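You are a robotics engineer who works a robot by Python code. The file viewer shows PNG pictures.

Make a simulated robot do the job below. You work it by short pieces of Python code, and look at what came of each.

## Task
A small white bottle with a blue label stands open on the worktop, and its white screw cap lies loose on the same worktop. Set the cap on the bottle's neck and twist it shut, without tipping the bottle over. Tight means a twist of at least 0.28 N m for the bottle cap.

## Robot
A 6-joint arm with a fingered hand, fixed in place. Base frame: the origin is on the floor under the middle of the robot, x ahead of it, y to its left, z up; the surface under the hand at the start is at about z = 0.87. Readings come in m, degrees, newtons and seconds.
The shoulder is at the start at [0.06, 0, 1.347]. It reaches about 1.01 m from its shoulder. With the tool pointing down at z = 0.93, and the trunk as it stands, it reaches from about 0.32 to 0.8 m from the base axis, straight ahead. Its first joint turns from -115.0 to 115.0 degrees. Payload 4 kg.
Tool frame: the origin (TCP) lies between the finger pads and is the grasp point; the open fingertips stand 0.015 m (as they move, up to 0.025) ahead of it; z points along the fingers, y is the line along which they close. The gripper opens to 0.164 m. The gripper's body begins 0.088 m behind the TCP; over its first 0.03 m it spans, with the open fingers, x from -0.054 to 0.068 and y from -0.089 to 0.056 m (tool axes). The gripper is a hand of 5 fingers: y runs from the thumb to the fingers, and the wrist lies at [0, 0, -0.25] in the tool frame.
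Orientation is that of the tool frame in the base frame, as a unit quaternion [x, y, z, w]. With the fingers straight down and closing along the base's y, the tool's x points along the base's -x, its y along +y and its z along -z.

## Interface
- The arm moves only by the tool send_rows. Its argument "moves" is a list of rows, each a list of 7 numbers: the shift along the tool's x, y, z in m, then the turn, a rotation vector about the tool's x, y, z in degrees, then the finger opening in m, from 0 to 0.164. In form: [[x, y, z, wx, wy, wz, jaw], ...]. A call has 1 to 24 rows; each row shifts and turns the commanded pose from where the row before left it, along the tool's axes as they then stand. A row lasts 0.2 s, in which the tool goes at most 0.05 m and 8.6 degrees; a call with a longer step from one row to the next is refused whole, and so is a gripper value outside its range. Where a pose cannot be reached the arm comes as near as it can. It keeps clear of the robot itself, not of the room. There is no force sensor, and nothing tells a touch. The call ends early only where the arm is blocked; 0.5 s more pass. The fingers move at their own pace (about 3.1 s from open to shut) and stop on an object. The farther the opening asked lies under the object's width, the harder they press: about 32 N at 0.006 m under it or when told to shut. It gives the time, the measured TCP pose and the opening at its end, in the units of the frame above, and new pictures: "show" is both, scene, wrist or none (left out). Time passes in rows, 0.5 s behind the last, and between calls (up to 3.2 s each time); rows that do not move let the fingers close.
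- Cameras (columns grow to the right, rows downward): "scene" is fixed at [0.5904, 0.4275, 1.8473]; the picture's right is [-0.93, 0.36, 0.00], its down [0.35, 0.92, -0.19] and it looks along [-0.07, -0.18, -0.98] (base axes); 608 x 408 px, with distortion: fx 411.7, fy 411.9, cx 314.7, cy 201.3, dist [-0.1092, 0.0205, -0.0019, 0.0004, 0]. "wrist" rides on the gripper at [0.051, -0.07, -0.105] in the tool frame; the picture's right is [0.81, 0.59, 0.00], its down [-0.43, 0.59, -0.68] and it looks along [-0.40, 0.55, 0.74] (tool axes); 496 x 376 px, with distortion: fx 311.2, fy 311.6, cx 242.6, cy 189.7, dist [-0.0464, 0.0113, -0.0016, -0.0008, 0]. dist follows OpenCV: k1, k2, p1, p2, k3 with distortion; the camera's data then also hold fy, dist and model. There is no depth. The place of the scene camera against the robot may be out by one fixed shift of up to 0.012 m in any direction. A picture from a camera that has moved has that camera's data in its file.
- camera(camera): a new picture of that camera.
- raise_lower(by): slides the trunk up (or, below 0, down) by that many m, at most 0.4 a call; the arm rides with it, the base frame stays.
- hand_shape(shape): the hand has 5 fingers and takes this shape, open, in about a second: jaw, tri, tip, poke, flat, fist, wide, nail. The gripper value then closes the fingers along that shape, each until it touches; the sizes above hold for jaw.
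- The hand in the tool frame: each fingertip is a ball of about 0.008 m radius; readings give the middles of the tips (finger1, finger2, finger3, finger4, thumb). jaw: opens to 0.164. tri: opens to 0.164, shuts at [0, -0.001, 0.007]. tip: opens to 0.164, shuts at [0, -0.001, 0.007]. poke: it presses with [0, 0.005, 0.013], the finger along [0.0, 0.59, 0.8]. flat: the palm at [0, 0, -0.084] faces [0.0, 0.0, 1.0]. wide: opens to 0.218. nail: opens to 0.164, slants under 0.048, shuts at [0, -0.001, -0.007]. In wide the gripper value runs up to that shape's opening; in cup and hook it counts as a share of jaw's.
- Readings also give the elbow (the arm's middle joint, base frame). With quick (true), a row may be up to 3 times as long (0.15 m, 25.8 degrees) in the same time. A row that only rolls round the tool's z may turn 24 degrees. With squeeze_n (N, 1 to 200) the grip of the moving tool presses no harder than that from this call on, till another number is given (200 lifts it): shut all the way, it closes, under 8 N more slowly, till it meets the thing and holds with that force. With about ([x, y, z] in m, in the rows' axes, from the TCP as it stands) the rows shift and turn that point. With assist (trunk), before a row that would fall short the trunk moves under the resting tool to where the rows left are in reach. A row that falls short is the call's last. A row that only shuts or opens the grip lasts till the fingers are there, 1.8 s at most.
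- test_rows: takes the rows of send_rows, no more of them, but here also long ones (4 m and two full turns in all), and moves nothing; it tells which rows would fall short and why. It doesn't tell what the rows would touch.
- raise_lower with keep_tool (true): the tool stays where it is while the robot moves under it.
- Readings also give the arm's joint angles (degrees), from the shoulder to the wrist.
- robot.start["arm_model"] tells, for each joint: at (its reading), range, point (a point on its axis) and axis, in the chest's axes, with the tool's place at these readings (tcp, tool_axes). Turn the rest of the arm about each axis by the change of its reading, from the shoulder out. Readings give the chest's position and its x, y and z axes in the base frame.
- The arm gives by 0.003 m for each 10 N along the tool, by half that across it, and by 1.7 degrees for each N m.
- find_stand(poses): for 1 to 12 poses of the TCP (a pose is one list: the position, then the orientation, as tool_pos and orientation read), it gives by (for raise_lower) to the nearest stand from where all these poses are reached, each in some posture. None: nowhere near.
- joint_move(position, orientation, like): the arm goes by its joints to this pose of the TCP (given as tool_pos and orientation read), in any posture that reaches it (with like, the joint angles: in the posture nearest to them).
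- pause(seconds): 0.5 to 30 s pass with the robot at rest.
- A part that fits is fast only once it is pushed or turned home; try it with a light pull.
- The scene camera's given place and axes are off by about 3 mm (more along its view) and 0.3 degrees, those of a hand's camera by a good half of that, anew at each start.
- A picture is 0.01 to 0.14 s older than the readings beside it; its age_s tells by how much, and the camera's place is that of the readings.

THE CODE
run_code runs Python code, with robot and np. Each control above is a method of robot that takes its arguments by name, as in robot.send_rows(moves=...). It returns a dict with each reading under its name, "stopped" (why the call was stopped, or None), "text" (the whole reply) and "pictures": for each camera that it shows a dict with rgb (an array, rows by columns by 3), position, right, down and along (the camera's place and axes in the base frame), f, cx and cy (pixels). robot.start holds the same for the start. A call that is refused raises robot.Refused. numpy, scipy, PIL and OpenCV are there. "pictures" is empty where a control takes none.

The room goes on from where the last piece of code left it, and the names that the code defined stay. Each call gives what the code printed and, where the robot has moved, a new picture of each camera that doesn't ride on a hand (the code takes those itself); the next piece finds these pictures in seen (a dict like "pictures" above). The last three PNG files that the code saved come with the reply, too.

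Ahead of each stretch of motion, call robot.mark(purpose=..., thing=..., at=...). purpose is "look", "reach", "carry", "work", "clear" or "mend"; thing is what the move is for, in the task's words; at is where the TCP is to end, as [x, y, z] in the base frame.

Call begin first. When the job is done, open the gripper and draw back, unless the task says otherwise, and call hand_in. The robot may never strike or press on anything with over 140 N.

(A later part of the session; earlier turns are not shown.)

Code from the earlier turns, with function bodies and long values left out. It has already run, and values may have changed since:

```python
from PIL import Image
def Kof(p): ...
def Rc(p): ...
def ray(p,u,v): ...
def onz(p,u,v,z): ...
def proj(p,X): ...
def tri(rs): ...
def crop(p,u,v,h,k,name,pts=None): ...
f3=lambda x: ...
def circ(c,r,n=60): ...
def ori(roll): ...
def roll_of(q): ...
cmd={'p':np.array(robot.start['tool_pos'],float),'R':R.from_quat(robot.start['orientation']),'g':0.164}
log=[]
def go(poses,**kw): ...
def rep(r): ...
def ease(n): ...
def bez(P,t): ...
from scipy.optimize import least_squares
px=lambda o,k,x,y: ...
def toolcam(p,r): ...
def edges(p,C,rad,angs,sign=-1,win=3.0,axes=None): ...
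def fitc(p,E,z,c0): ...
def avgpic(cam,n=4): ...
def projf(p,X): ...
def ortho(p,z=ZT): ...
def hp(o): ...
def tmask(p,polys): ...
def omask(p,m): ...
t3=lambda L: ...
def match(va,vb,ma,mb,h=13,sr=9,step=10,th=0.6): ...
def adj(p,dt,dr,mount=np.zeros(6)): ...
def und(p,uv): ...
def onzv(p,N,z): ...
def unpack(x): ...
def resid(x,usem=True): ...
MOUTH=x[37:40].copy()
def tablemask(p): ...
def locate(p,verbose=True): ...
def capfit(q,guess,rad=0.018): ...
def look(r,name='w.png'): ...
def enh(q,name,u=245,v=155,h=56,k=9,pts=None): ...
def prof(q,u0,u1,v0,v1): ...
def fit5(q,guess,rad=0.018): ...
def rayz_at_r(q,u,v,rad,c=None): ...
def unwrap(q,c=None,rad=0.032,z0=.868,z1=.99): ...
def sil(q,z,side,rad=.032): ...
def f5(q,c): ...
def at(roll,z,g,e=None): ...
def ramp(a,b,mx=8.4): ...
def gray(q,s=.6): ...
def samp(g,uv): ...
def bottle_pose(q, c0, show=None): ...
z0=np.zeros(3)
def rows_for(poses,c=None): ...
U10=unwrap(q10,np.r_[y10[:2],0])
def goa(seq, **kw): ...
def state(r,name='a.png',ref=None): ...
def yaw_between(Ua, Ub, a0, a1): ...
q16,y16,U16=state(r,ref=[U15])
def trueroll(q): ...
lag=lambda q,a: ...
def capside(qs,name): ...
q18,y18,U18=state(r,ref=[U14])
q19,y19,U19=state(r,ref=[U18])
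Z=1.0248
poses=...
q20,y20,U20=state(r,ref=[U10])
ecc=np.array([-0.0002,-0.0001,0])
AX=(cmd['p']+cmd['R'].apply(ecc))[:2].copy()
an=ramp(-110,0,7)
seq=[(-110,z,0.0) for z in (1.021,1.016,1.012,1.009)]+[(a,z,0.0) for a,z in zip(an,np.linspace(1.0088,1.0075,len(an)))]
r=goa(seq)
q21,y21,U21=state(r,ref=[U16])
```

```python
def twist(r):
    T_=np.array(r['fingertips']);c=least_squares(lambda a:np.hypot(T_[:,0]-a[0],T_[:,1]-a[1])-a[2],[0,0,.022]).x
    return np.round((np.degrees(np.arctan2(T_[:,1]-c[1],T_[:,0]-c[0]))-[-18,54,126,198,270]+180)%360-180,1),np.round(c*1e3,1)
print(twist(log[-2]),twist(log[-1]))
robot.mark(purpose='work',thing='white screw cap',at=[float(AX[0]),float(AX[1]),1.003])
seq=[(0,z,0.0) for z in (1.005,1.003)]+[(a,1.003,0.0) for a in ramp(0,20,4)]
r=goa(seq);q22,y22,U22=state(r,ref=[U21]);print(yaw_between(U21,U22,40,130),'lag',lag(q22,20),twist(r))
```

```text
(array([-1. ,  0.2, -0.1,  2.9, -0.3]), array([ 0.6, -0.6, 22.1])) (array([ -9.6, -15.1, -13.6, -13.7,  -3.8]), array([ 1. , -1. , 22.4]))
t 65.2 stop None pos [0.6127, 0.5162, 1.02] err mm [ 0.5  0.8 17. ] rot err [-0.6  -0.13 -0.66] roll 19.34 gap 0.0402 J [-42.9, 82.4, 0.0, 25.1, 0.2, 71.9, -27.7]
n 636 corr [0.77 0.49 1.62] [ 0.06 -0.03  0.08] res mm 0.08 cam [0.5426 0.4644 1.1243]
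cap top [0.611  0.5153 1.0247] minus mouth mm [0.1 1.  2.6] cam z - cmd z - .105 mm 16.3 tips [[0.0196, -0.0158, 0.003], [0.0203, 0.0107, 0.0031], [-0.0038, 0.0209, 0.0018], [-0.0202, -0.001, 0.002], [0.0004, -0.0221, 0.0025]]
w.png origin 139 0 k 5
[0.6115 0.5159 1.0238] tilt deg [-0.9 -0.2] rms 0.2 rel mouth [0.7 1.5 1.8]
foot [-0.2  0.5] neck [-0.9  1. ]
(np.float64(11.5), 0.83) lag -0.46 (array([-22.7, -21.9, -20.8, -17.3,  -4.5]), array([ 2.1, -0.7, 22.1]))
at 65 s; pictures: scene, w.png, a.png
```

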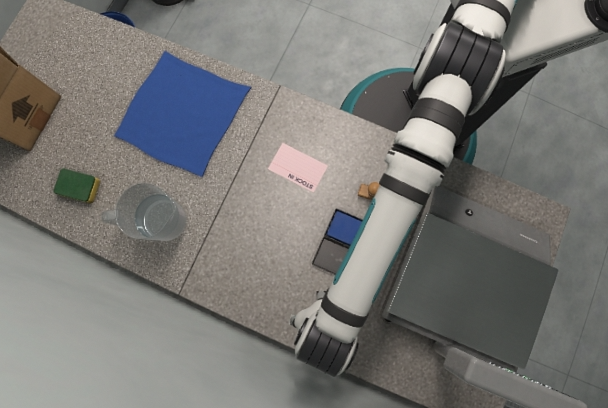

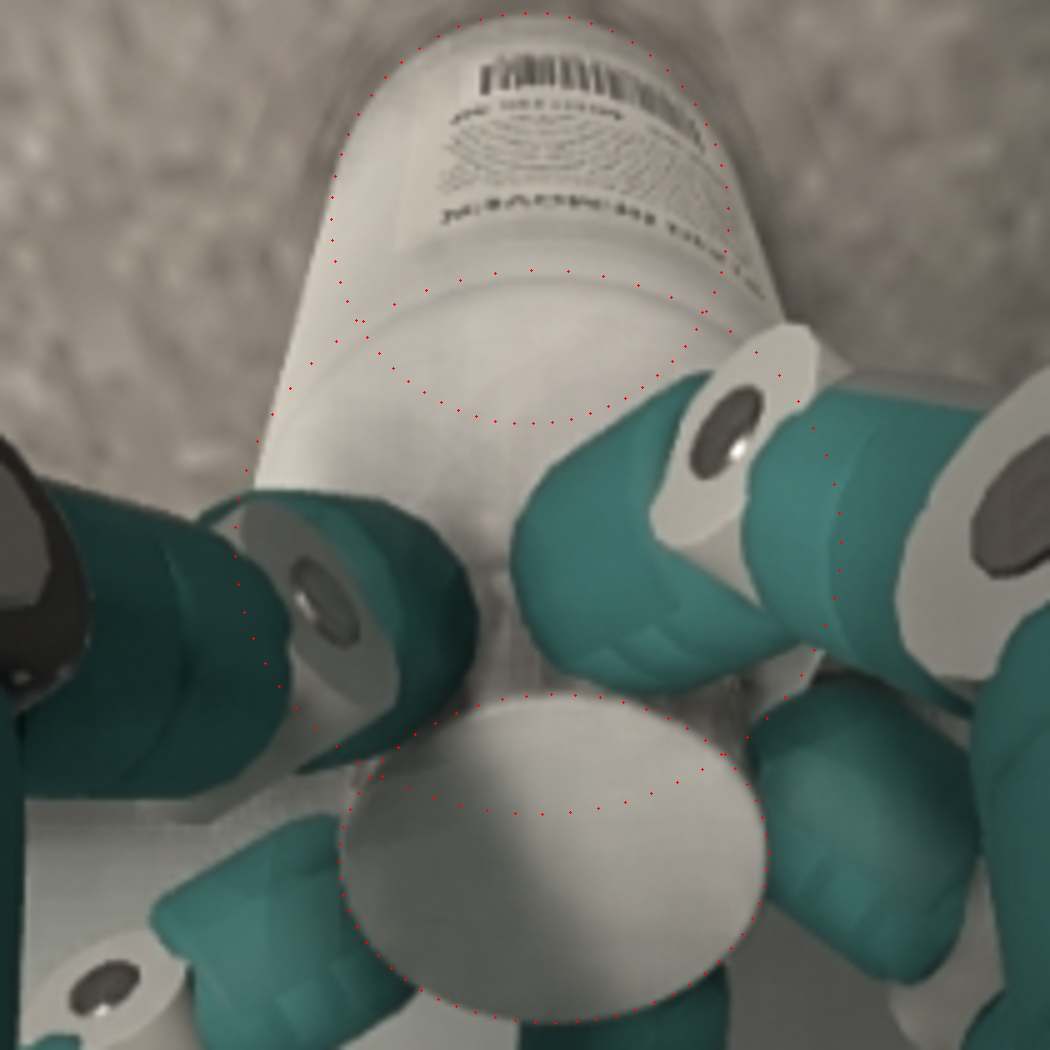

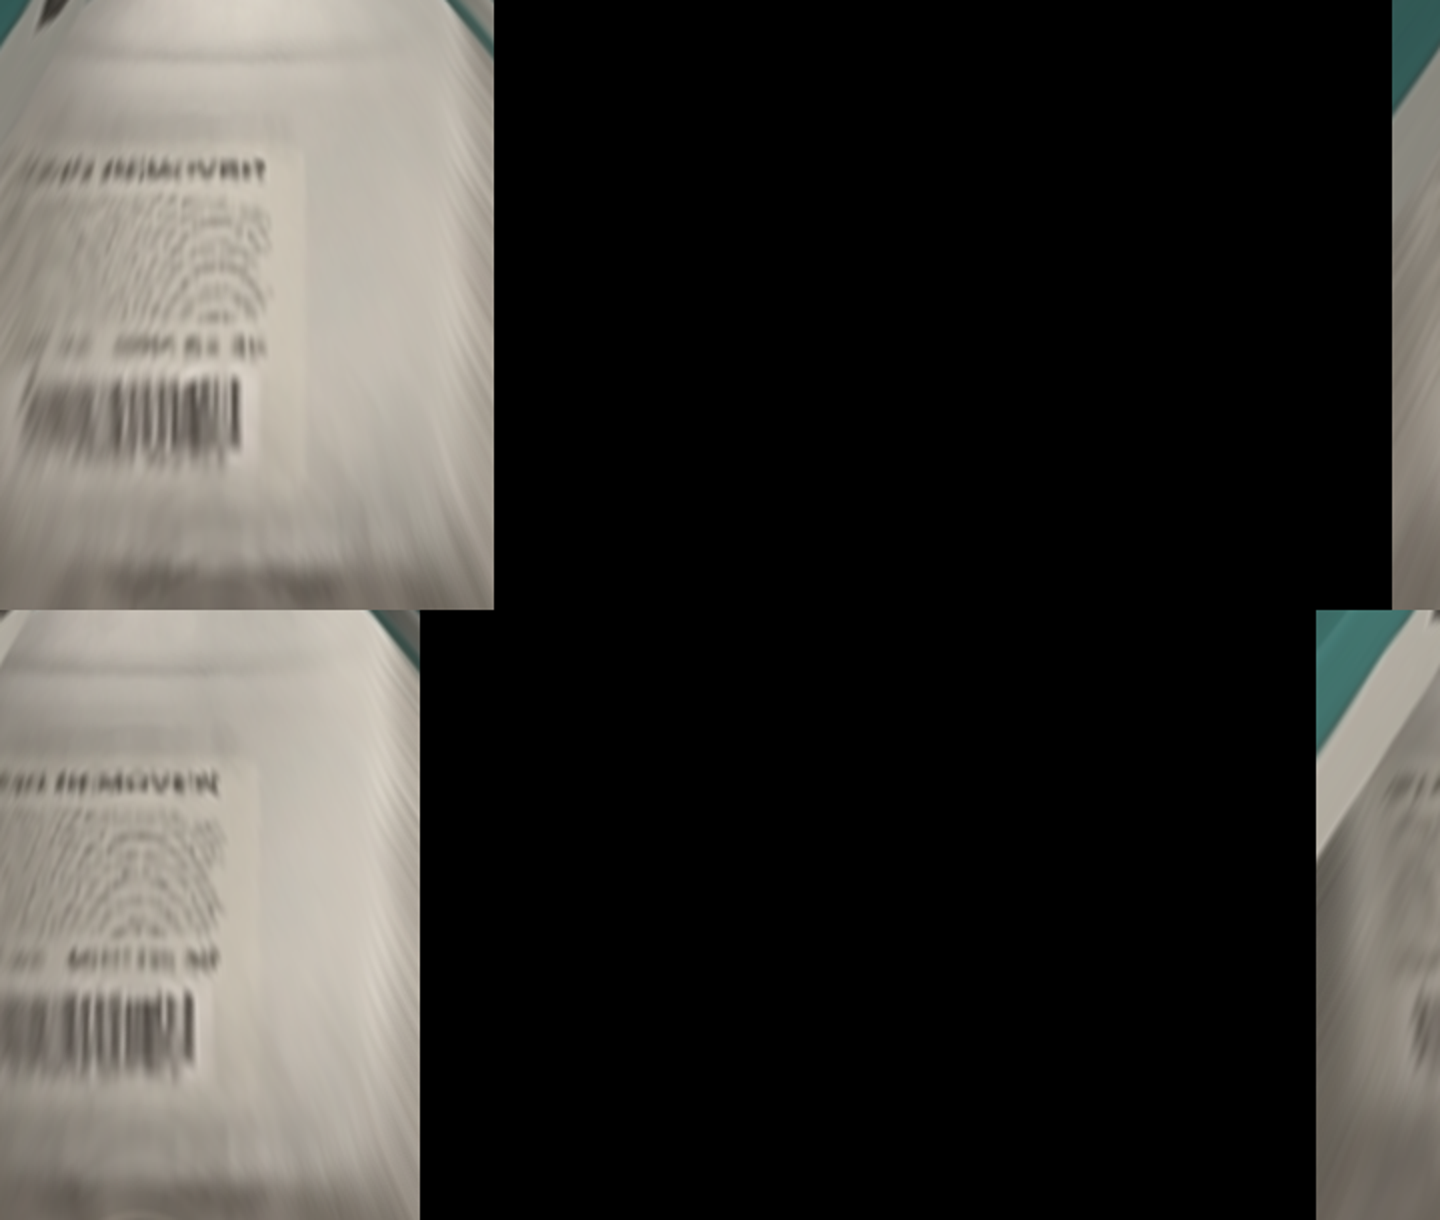

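```python
ecc=np.array([0.0015,-0.0003,0]);AX=(cmd['p']+cmd['R'].apply(ecc))[:2].copy()
robot.mark(purpose='work',thing='white screw cap',at=[float(AX[0]),float(AX[1]),0.998])
seq=[(20,z,0.0) for z in (1.0005,0.998)]+[(a,0.998,0.0) for a in ramp(20,35,4)]
r=goa(seq);q23,y23,U23=state(r,ref=[U22]);print(yaw_between(U22,U23,25,110),'lag',lag(q23,35),twist(r))
```

```text
t 66.8 stop None pos [0.6128, 0.516, 1.019] err mm [ 0.8  1.  21. ] rot err [-0.22  0.43 -0.31] roll 34.69 gap 0.0402 J [-42.8, 85.5, 0.0, 19.5, 0.6, 74.9, -12.8]
n 557 corr [0.85 0.61 1.1 ] [-0.02  0.08  0.07] res mm 0.07 cam [0.5333 0.4853 1.1243]
cap top [0.6104 0.5173 1.0244] minus mouth mm [-0.4  3.   2.3] cam z - cmd z - .105 mm 21.3 tips [[0.0192, -0.0171, 0.0034], [0.023, 0.0093, 0.0027], [-0.0012, 0.0206, 0.0017], [-0.0182, 0.0004, 0.0009], [0.0004, -0.0221, 0.0025]]
w.png origin 139 0 k 5
[0.6103 0.5174 1.0246] tilt deg [ 0.2 -0.4] rms 0.27 rel mouth [-0.6  3.   2.5]
foot [-1.4  2.4] neck [-1.6  3. ]
(np.float64(7.0), 0.83) lag -0.39 (array([-28.6, -26.2, -22.8, -21.2,  -9.2]), array([ 3.8, -0.8, 21.9]))
at 67 s; pictures: scene, w.png, a.png
```

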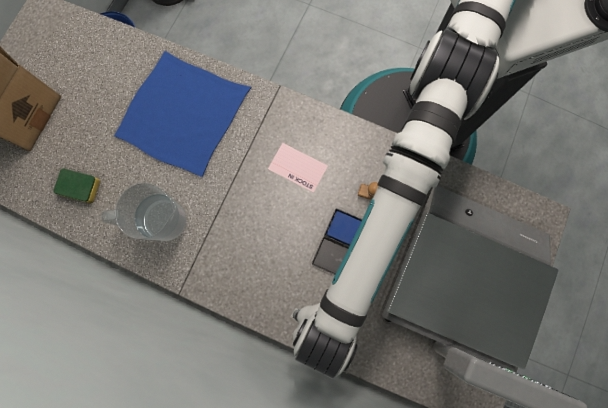

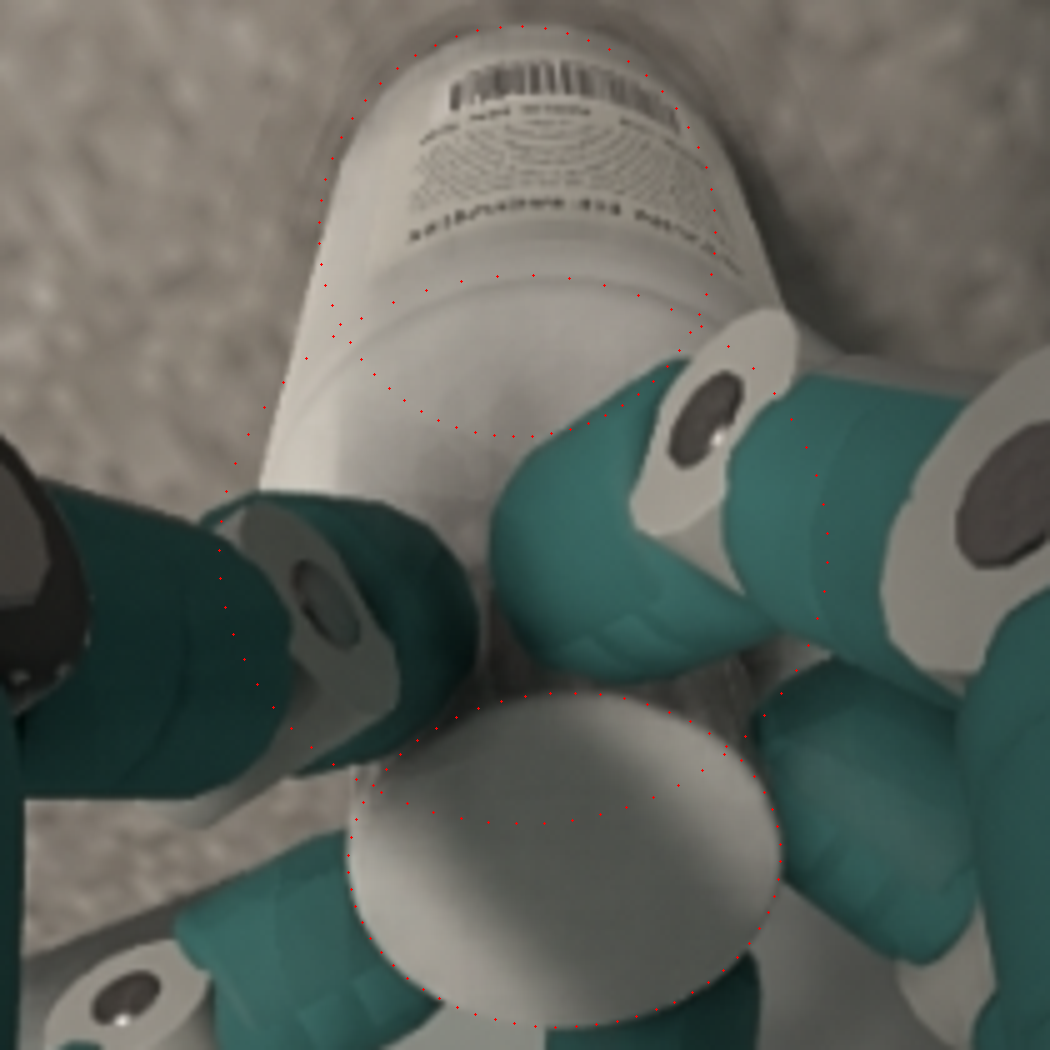

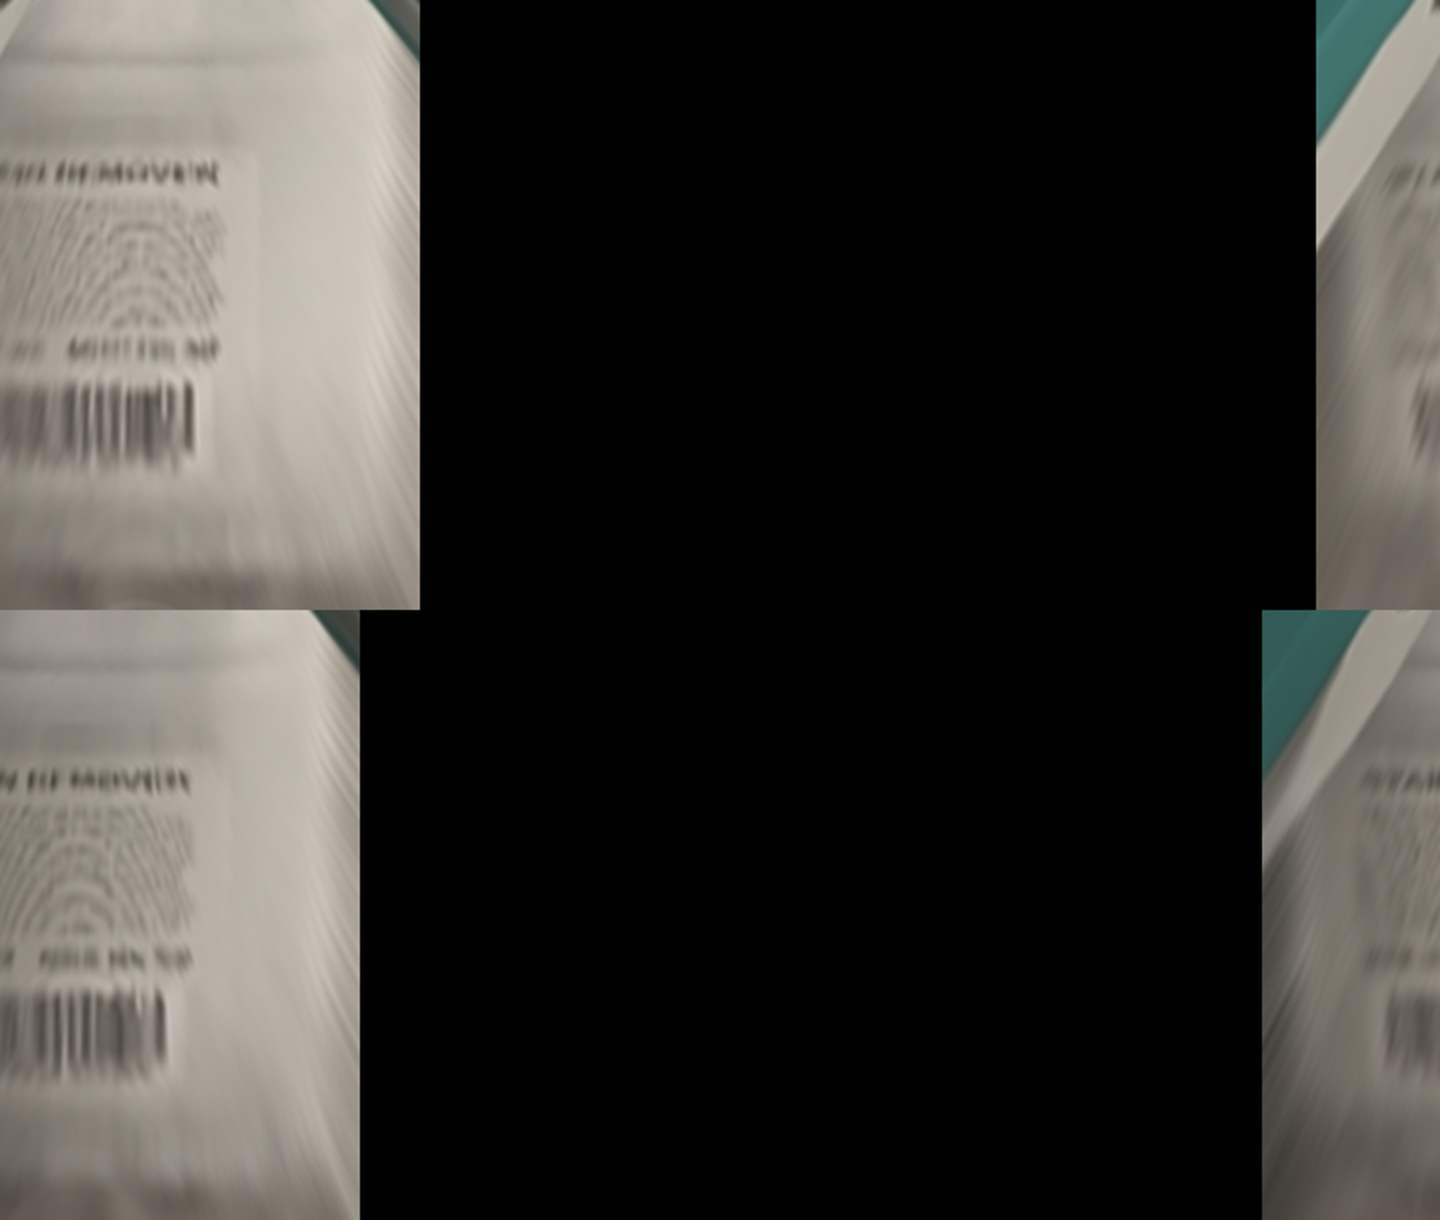

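```python
for rr_ in log[2:]:
    print(rr_['clock'],rr_['tool_pos'],rr_['chest position'],rr_['chest axes'][2],rr_['trunk travel left (down, up)'],rr_['joint angles'],rr_['elbow'])
print(log[-1]['text'])
w=avgpic('wrist',3);qq=locate(w);print(lag(qq,35));d=np.abs(w['rgb'].astype(float)-q23['rgb']).mean();print(d)
```

```text
10.9 [0.6046, 0.5106, 1.1236] [0.0031, 0.0045, 1.3466] [0.0018, 0.003, 1.0] [-0.875, 0.115] [-43.1, 68.3, 0.0, 36.5, 0.0, 75.2, -161.7] [0.3101, 0.2348, 1.4399]
13.3 [0.614, 0.5136, 1.0492] [0.0031, 0.0043, 1.3466] [0.0018, 0.0028, 1.0] [-0.875, 0.115] [-42.8, 78.4, 0.0, 28.2, 0.1, 73.3, -162.0] [0.3209, 0.2407, 1.3805]
14.3 [0.6131, 0.5154, 1.0393] [0.0016, 0.0034, 1.3475] [0.0012, 0.0023, 1.0] [-0.875, 0.115] [-42.8, 80.3, 0.0, 26.1, 0.2, 73.4, -162.0] [0.319, 0.2438, 1.368]
15.9 [0.6116, 0.5154, 1.0352] [0.0024, 0.0043, 1.3466] [0.0019, 0.0029, 1.0] [-0.875, 0.115] [-42.9, 79.2, 0.0, 28.6, 0.1, 72.2, -161.9] [0.3181, 0.2416, 1.3754]
17.0 [0.6122, 0.5148, 1.0321] [0.0002, 0.0037, 1.3472] [0.0009, 0.0021, 1.0] [-0.875, 0.115] [-42.9, 80.2, 0.0, 27.3, 0.1, 72.2, -161.9] [0.3179, 0.243, 1.3677]
20.6 [0.6114, 0.5143, 1.0305] [0.0025, 0.0032, 1.346] [0.0015, 0.0025, 1.0] [-0.875, 0.115] [-42.9, 79.1, 0.0, 29.5, 0.0, 70.8, -42.4] [0.317, 0.2426, 1.3778]
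24.4 [0.6127, 0.5178, 1.0297] [0.0014, 0.0031, 1.3466] [0.0009, 0.0022, 1.0] [-0.875, 0.115] [-43.0, 81.7, 0.0, 25.0, 0.1, 72.8, 87.9] [0.3167, 0.2418, 1.3578]
28.8 [0.6147, 0.5153, 1.0301] [0.0033, 0.0036, 1.3467] [0.002, 0.0029, 1.0] [-0.875, 0.115] [-42.8, 82.1, 0.0, 23.8, 0.2, 74.2, -162.6] [0.3243, 0.2416, 1.359]
32.6 [0.6104, 0.5149, 1.0257] [0.0013, 0.0043, 1.346] [0.0014, 0.0024, 1.0] [-0.875, 0.115] [-43.0, 80.3, 0.0, 28.1, 0.1, 71.4, -42.1] [0.3207, 0.2429, 1.3666]
33.7 [0.6105, 0.5152, 1.0252] [0.0001, 0.0017, 1.3478] [0.0005, 0.0015, 1.0] [-0.875, 0.115] [-43.0, 81.1, 0.0, 26.7, 0.0, 71.9, -42.0] [0.3188, 0.2417, 1.3615]
35.7 [0.6105, 0.5151, 1.0233] [0.0004, 0.002, 1.3476] [0.0007, 0.0017, 1.0] [-0.875, 0.115] [-42.9, 81.1, 0.0, 26.7, 0.3, 71.8, 7.9] [0.3189, 0.2416, 1.364]
38.3 [0.6121, 0.516, 1.0235] [0.0004, 0.0021, 1.3476] [0.0007, 0.0018, 1.0] [-0.875, 0.115] [-43.0, 81.1, 0.0, 26.9, 0.1, 71.3, 87.6] [0.3201, 0.2421, 1.3611]
43.6 [0.6087, 0.5131, 1.0263] [0.0032, 0.003, 1.3455] [0.0021, 0.0031, 1.0] [-0.875, 0.115] [-42.9, 78.7, 0.0, 30.9, 0.3, 70.3, -67.2] [0.3196, 0.2421, 1.3784]
46.4 [0.6103, 0.5156, 1.0237] [0.0006, 0.002, 1.3471] [0.0003, 0.0016, 1.0] [-0.875, 0.115] [-43.1, 80.7, 0.0, 27.8, -0.1, 71.0, -37.1] [0.319, 0.2418, 1.3659]
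48.6 [0.6088, 0.5164, 1.0228] [0.0004, 0.0021, 1.3472] [0.0001, 0.0016, 1.0] [-0.875, 0.115] [-43.1, 80.9, 0.0, 27.5, 0.0, 71.0, 2.9] [0.3196, 0.244, 1.3671]
51.2 [0.6107, 0.5175, 1.0222] [0.0007, 0.002, 1.3472] [0.0004, 0.0015, 1.0] [-0.875, 0.115] [-43.1, 82.8, 0.0, 24.0, 0.1, 72.9, 57.9] [0.3187, 0.2437, 1.3532]
52.9 [0.6112, 0.5177, 1.0217] [0.0007, 0.0023, 1.3472] [0.0004, 0.0018, 1.0] [-0.875, 0.115] [-43.1, 82.3, 0.0, 25.1, 0.0, 72.1, 92.0] [0.3177, 0.2414, 1.3565]
58.8 [0.6124, 0.5149, 1.0259] [0.0032, 0.0047, 1.3474] [0.0021, 0.0031, 1.0] [-0.875, 0.115] [-42.8, 81.2, 0.0, 26.3, 0.2, 72.6, -157.2] [0.3221, 0.2421, 1.3602]
63.4 [0.6129, 0.5158, 1.0213] [0.0011, 0.0015, 1.3472] [0.0004, 0.0016, 1.0] [-0.875, 0.115] [-42.9, 82.6, 0.0, 24.4, 0.0, 72.5, -47.4] [0.3213, 0.2404, 1.3538]
65.2 [0.6127, 0.5162, 1.02] [-0.0001, 0.0016, 1.3456] [-0.0001, 0.0011, 1.0] [-0.875, 0.115] [-42.9, 82.4, 0.0, 25.1, 0.2, 71.9, -27.7] [0.3204, 0.2414, 1.3581]
66.8 [0.6128, 0.516, 1.019] [-0.0003, 0.0015, 1.3464] [-0.0006, 0.0005, 1.0] [-0.875, 0.115] [-42.8, 85.5, 0.0, 19.5, 0.6, 74.9, -12.8] [0.3187, 0.2414, 1.3369]
clock: 66.8
tool_pos: [0.6128, 0.516, 1.019]
orientation: [0.298, 0.954, 0.003, -0.003]
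finger_gap: 0.0402
shape: jaw
fingertips: [[0.0192, -0.0171, 0.0034], [0.023, 0.0093, 0.0027], [-0.0012, 0.0206, 0.0017], [-0.0182, 0.0004, 0.0009], [0.0004, -0.0221, 0.0025]]
joint angles: [-42.8, 85.5, 0.0, 19.5, 0.6, 74.9, -12.8]
elbow: [0.3187, 0.2414, 1.3369]
joints allow a turn about the tool's z of: [180.0, -160.0]
trunk travel left (down, up): [-0.875, 0.115]
chest position: [-0.0003, 0.0015, 1.3464]
chest axes: [[1.0, 0.0, 0.0006], [0.0, 1.0, -0.0005], [-0.0006, 0.0005, 1.0]]
n 554 corr [0.82 0.57 1.11] [-0.02  0.08  0.07] res mm 0.07 cam [0.5332 0.4853 1.1243]
-0.4
4.821992607526882
at 67 s; pictures: none, as the robot has not moved
```

```python
ecc=np.array([0.004,-0.0006,0]);AX=(cmd['p']+cmd['R'].apply(ecc))[:2].copy();print(AX)
for zt in (0.994,0.990,0.986):
    print(zt,robot.test_rows(moves=rows_for([at(35,zt,0.0),at(43,zt,0.0),at(51,zt,0.0),at(55,zt,0.0)]))['text'].split('\n')[0:3])
```

```text
[0.60842144 0.51680616]
0.994 ['every row is in reach', 'fingertips at the last pose, as now bent (base frame): [[0.586, 0.519, 0.991], [0.605, 0.538, 0.991], [0.629, 0.525, 0.992], [0.623, 0.499, 0.993], [0.593, 0.501, 0.991]]']
0.99 ['every row is in reach', 'fingertips at the last pose, as now bent (base frame): [[0.586, 0.519, 0.987], [0.605, 0.538, 0.987], [0.629, 0.525, 0.988], [0.623, 0.499, 0.989], [0.593, 0.501, 0.987]]']
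0.986 ['every row is in reach', 'fingertips at the last pose, as now bent (base frame): [[0.586, 0.519, 0.983], [0.605, 0.538, 0.983], [0.629, 0.525, 0.984], [0.623, 0.499, 0.985], [0.593, 0.501, 0.983]]']
at 67 s; pictures: scene
```

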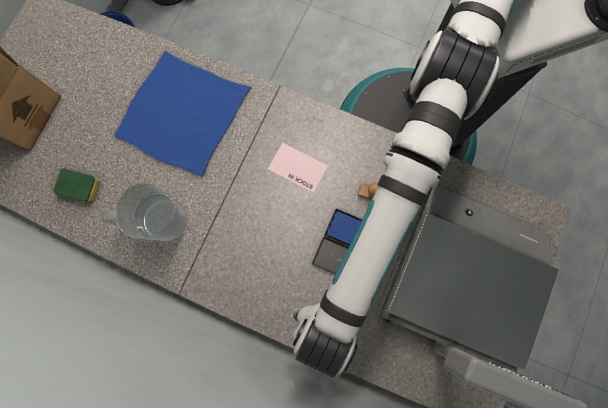

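```python
robot.mark(purpose='work',thing='white screw cap',at=[float(AX[0]),float(AX[1]),0.991])
seq=[(35,z,0.0) for z in (0.9955,0.993,0.991)]+[(a,0.991,0.0) for a in (38,44,50,55)]
r=goa(seq);print(r['chest axes'][2]);q24,y24,U24=state(r,ref=[U23]);print(yaw_between(U23,U24,10,95),'lag',lag(q24,55),twist(r),'j7 lag',r['joint angles'][6]-55+r['joint angles'][0]+90)
```

```text
t 68.6 stop None pos [0.6111, 0.5155, 1.0165] err mm [-0.1  1.6 25.5] rot err [-0.55  0.93 -0.49] roll 54.51 gap 0.0408 J [-42.7, 83.6, 0.0, 23.5, 0.9, 72.3, 6.9]
[-0.0012, 0.0001, 1.0]
n 336 corr [1.23 0.52 0.56] [-0.03 -0.16  0.11] res mm 0.09 cam [0.5264 0.512  1.1222]
cap top [0.6095 0.5185 1.0244] minus mouth mm [-1.3  4.1  2.3] cam z - cmd z - .105 mm 26.2 tips [[0.0166, -0.0179, 0.0014], [0.026, 0.0063, 0.0016], [0.003, 0.0222, -0.0002], [-0.0173, 0.0041, 0.0006], [0.0004, -0.0205, 0.0028]]
w.png origin 139 0 k 5
[0.6106 0.5184 1.0235] tilt deg [-0.8 -1.4] rms 0.33 rel mouth [-0.2  4.1  1.5]
foot [-1.7  4.4] neck [-2.   4.4]
(np.float64(8.5), 0.84) lag -0.48 (array([-39.2, -39.2, -31.6, -26.9, -11.4]), array([ 4.7,  0.7, 21.9])) j7 lag -0.8000000000000114
at 69 s; pictures: scene, w.png, a.png
```

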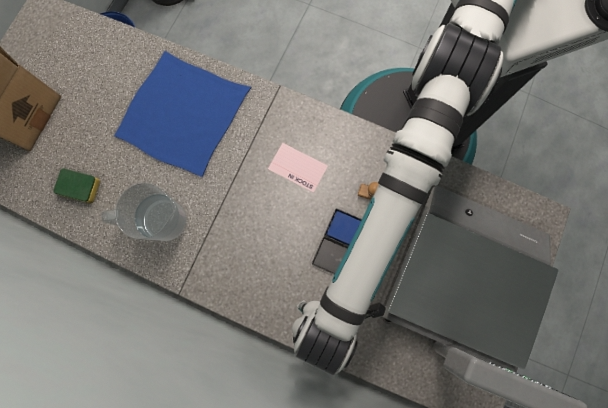

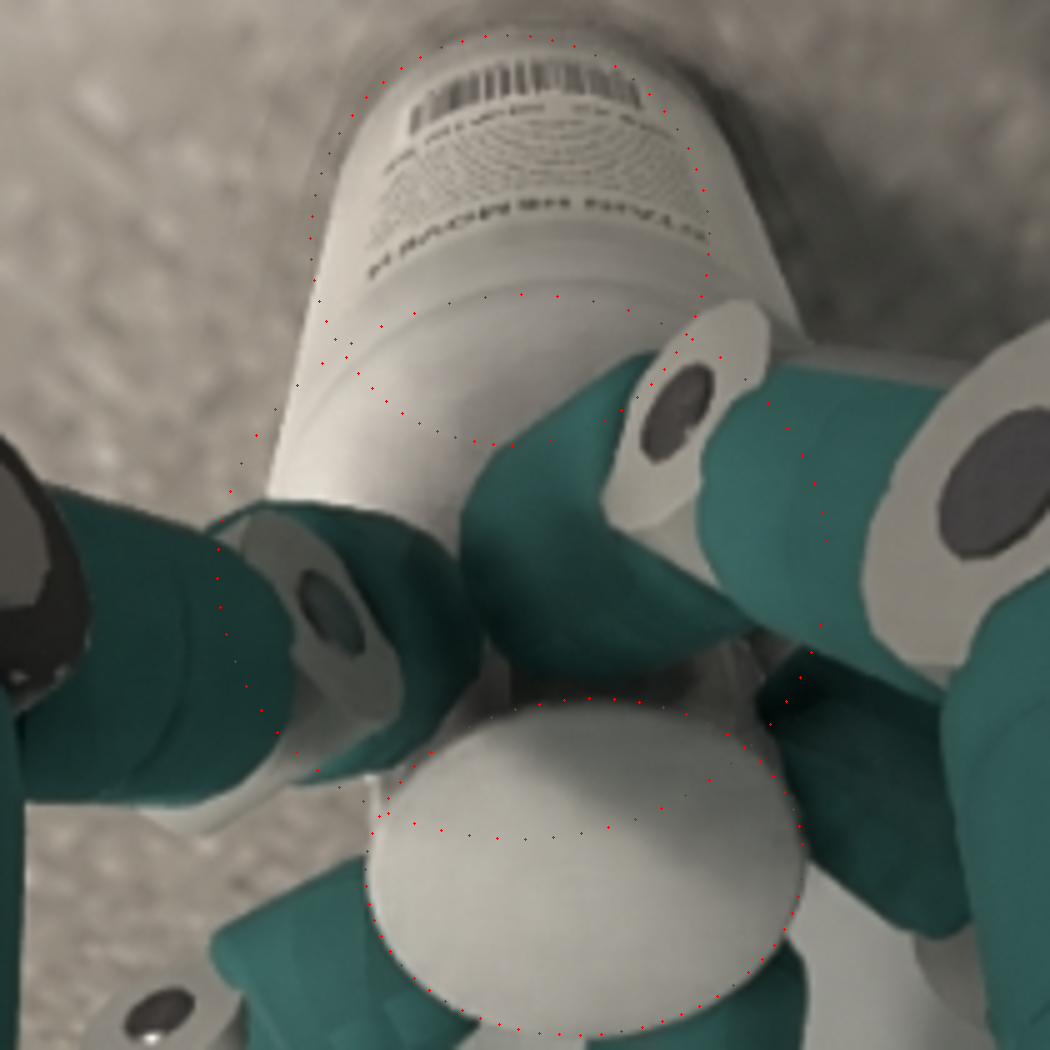

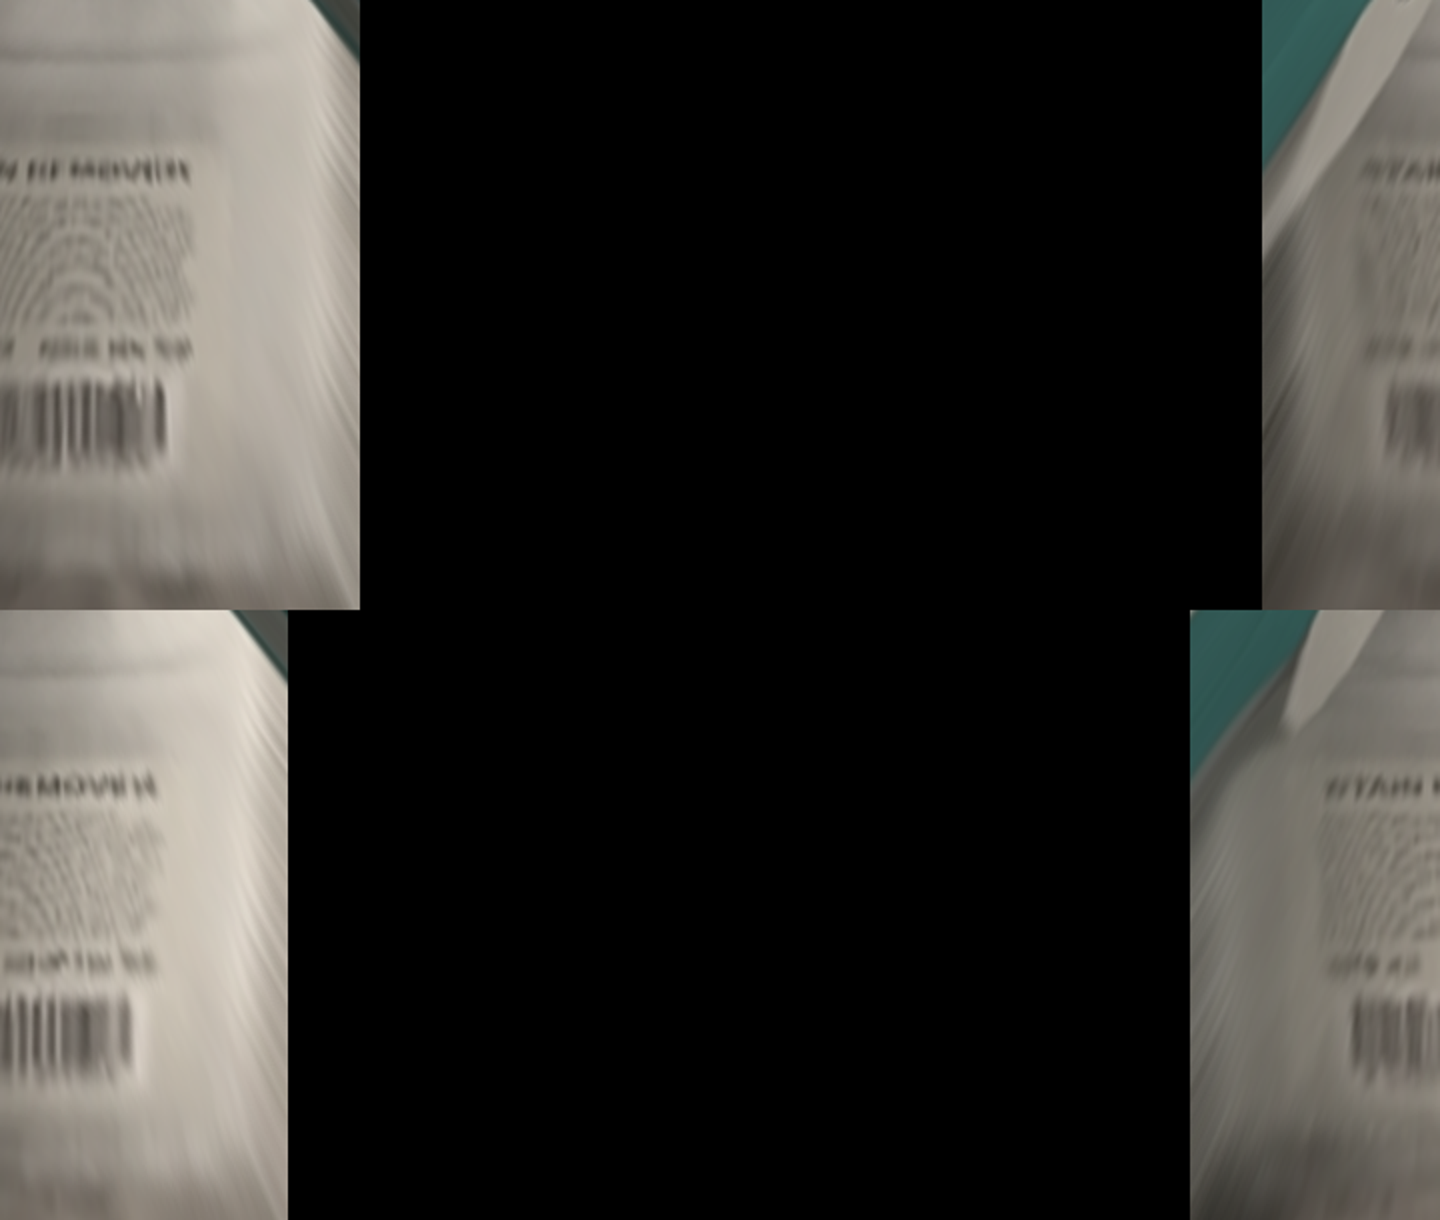

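```python
ecc=np.array([0.0046,0.0012,0]);AX=(cmd['p']+cmd['R'].apply(ecc))[:2].copy()
robot.mark(purpose='work',thing='white screw cap',at=[float(AX[0]),float(AX[1]),0.991])
seq=[(a,0.991,0.0) for a in 55+np.cumsum([2,3.5,3.5,3,2,1.2,.5,.3])]
r=goa(seq);a_=seq[-1][0];print(r['chest axes'][2]);q25,y25,U25=state(r,ref=[U24]);print(yaw_between(U24,U25,-20,70),'lag',lag(q25,a_),twist(r),'j7 lag',r['joint angles'][6]-a_+r['joint angles'][0]+90)
```

```text
t 70.2 stop None pos [0.6103, 0.5166, 1.0146] err mm [ 0.4  3.  23.6] rot err [-0.68  0.63 -0.22] roll 70.78 gap 0.0401 J [-42.9, 82.4, 0.0, 25.9, 0.4, 70.8, 23.5]
[-0.001, 0.0007, 1.0]
n 200 corr [-0.18 -0.06  0.67] [-0.15 -0.07 -0.04] res mm 0.12 cam [0.528  0.5378 1.1192]
cap top [0.6114 0.5184 1.0213] minus mouth mm [ 0.6  4.  -0.7] cam z - cmd z - .105 mm 23.2 tips [[0.0117, -0.0208, 0.0001], [0.0262, 0.0023, 0.0002], [0.0074, 0.0222, -0.0018], [-0.0174, 0.0091, -0.0019], [0.0004, -0.0205, 0.0028]]
w.png origin 139 0 k 5
[0.6108 0.5193 1.0241] tilt deg [ 0.1 -0.7] rms 0.27 rel mouth [-0.  5.  2.]
foot [-1.2  5.5] neck [-0.7  5.1]
(np.float64(2.5), 0.8) lag -0.15 (array([-51.7, -49.9, -45.6, -39.7,  -9. ]), array([ 3.8,  0.7, 22.3])) j7 lag -0.4000000000000057
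at 70 s; pictures: scene, w.png, a.png
```

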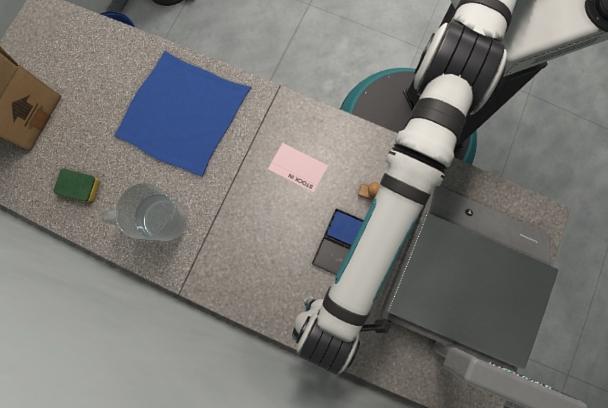

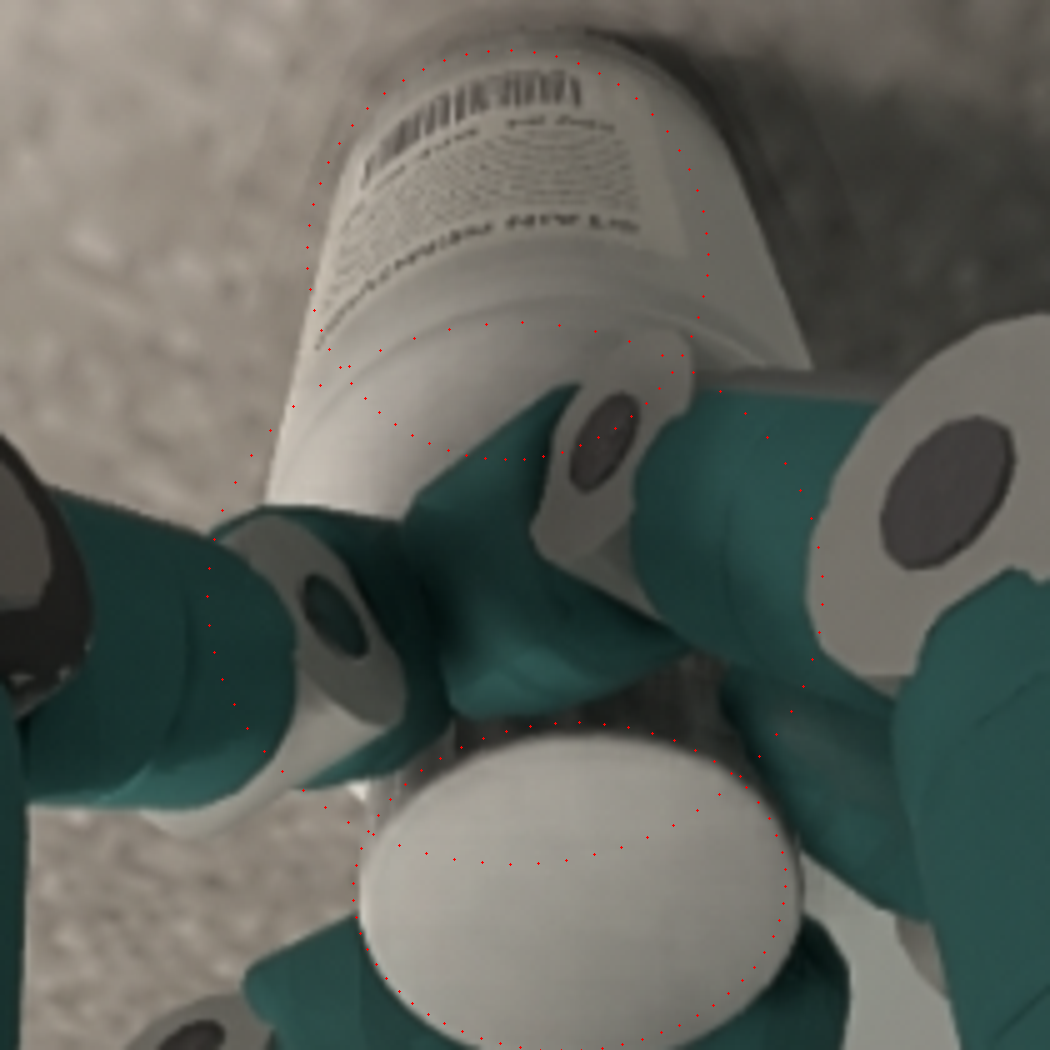

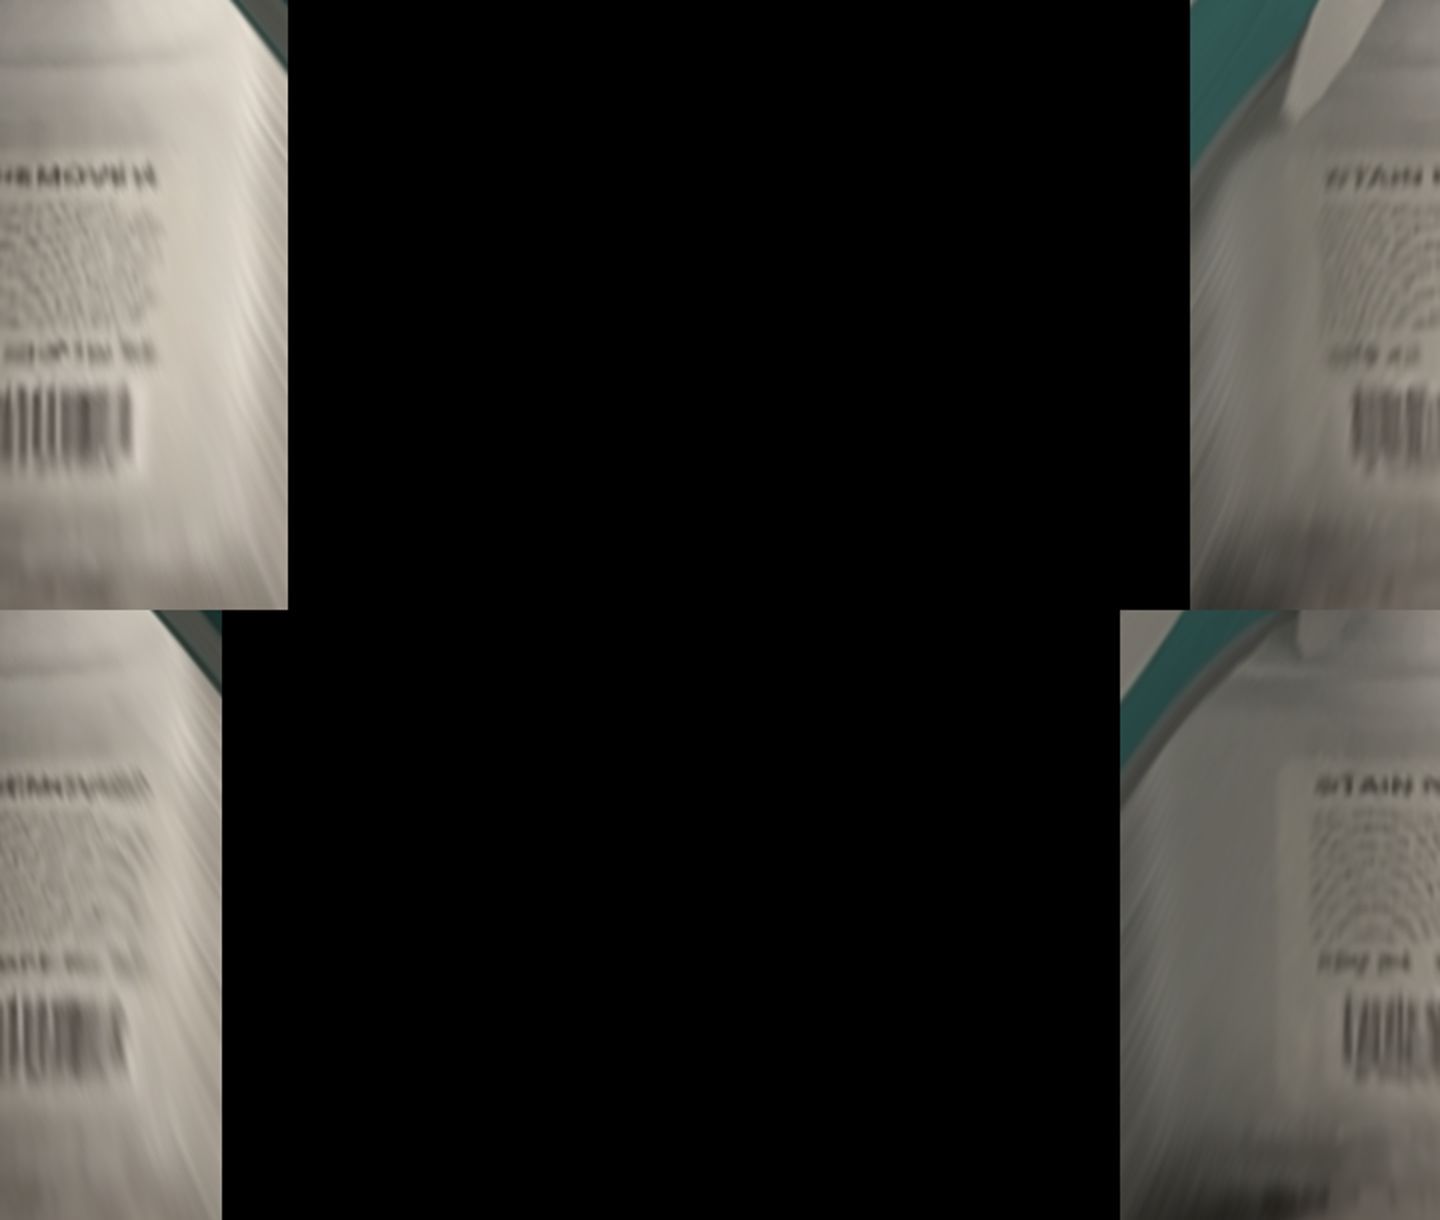

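```python
a_=71.0
p0=cmd['p'].copy()
robot.mark(purpose='reach',thing='white screw cap',at=[0.610,0.519,0.94])
P=lambda x,y,z,a,g:([x,y,z],ori(a),g)
poses=[P(p0[0],p0[1]+.0005,0.999,a_,0.0),P(p0[0],p0[1]+.0015,1.008,a_,0.0),P(p0[0],p0[1]+.002,1.015,a_,0.0),P(p0[0],p0[1]+.002,1.016,a_,0.0),P(p0[0],p0[1]+.002,1.016,a_,0.07)]
poses+=[P(0.6098,0.5175,1.016,a,0.10) for a in (65,57,49,45)]
r=go(poses);print(r['fingertips'])
w=avgpic('wrist',3);q26=locate(w)
Image.fromarray(w['rgb']).resize((1488,1128),Image.BICUBIC).save('w.png')
c,E=capfit(q26,np.array([0.610,0.519,1.0243]));y26=f5(q26,c);b,t=bottle_pose(q26,np.r_[y26[:2],0]);print('foot',np.round((b-MOUTH[:2])*1e3,1),'neck',np.round((t-MOUTH[:2])*1e3,1),'lag',lag(q26,45))
U26=unwrap(q26,np.r_[(y26[:2]+b+t)/3,0]);print(yaw_between(U24,U26,-20,70))
```

```text
t 74.3 stop None pos [0.6086, 0.5176, 1.016] err mm [-1.2  0.1  0. ] rot err [-0.02  0.26  0.13] roll 45.13 gap 0.0991 J [-43.1, 81.5, 0.0, 27.0, 0.4, 71.3, -1.9]
[[0.0551, -0.018, 0.0073], [0.0341, 0.0473, 0.007], [-0.0337, 0.0464, 0.0068], [-0.055, -0.018, 0.0055], [-0.0001, -0.0578, 0.0075]]
n 1 corr [-6.06 -7.02 -0.97] [-0.07  0.07 -0.  ] res mm 0.03 cam [0.5196 0.4947 1.1196]
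[0.52   0.5126 1.1186] tilt deg [42.3  2.3] rms 0.0 rel mouth [-90.9  -1.7  96.6]
code23:10: RuntimeWarning: invalid value encountered in arccos
  az=az0+side*np.arccos(.032/L)
foot [-122.7  876.1] neck [ -80.8 -332.8] lag 0.25
(np.float64(150.0), 0.0)
at 74 s; pictures: scene, w.png
```

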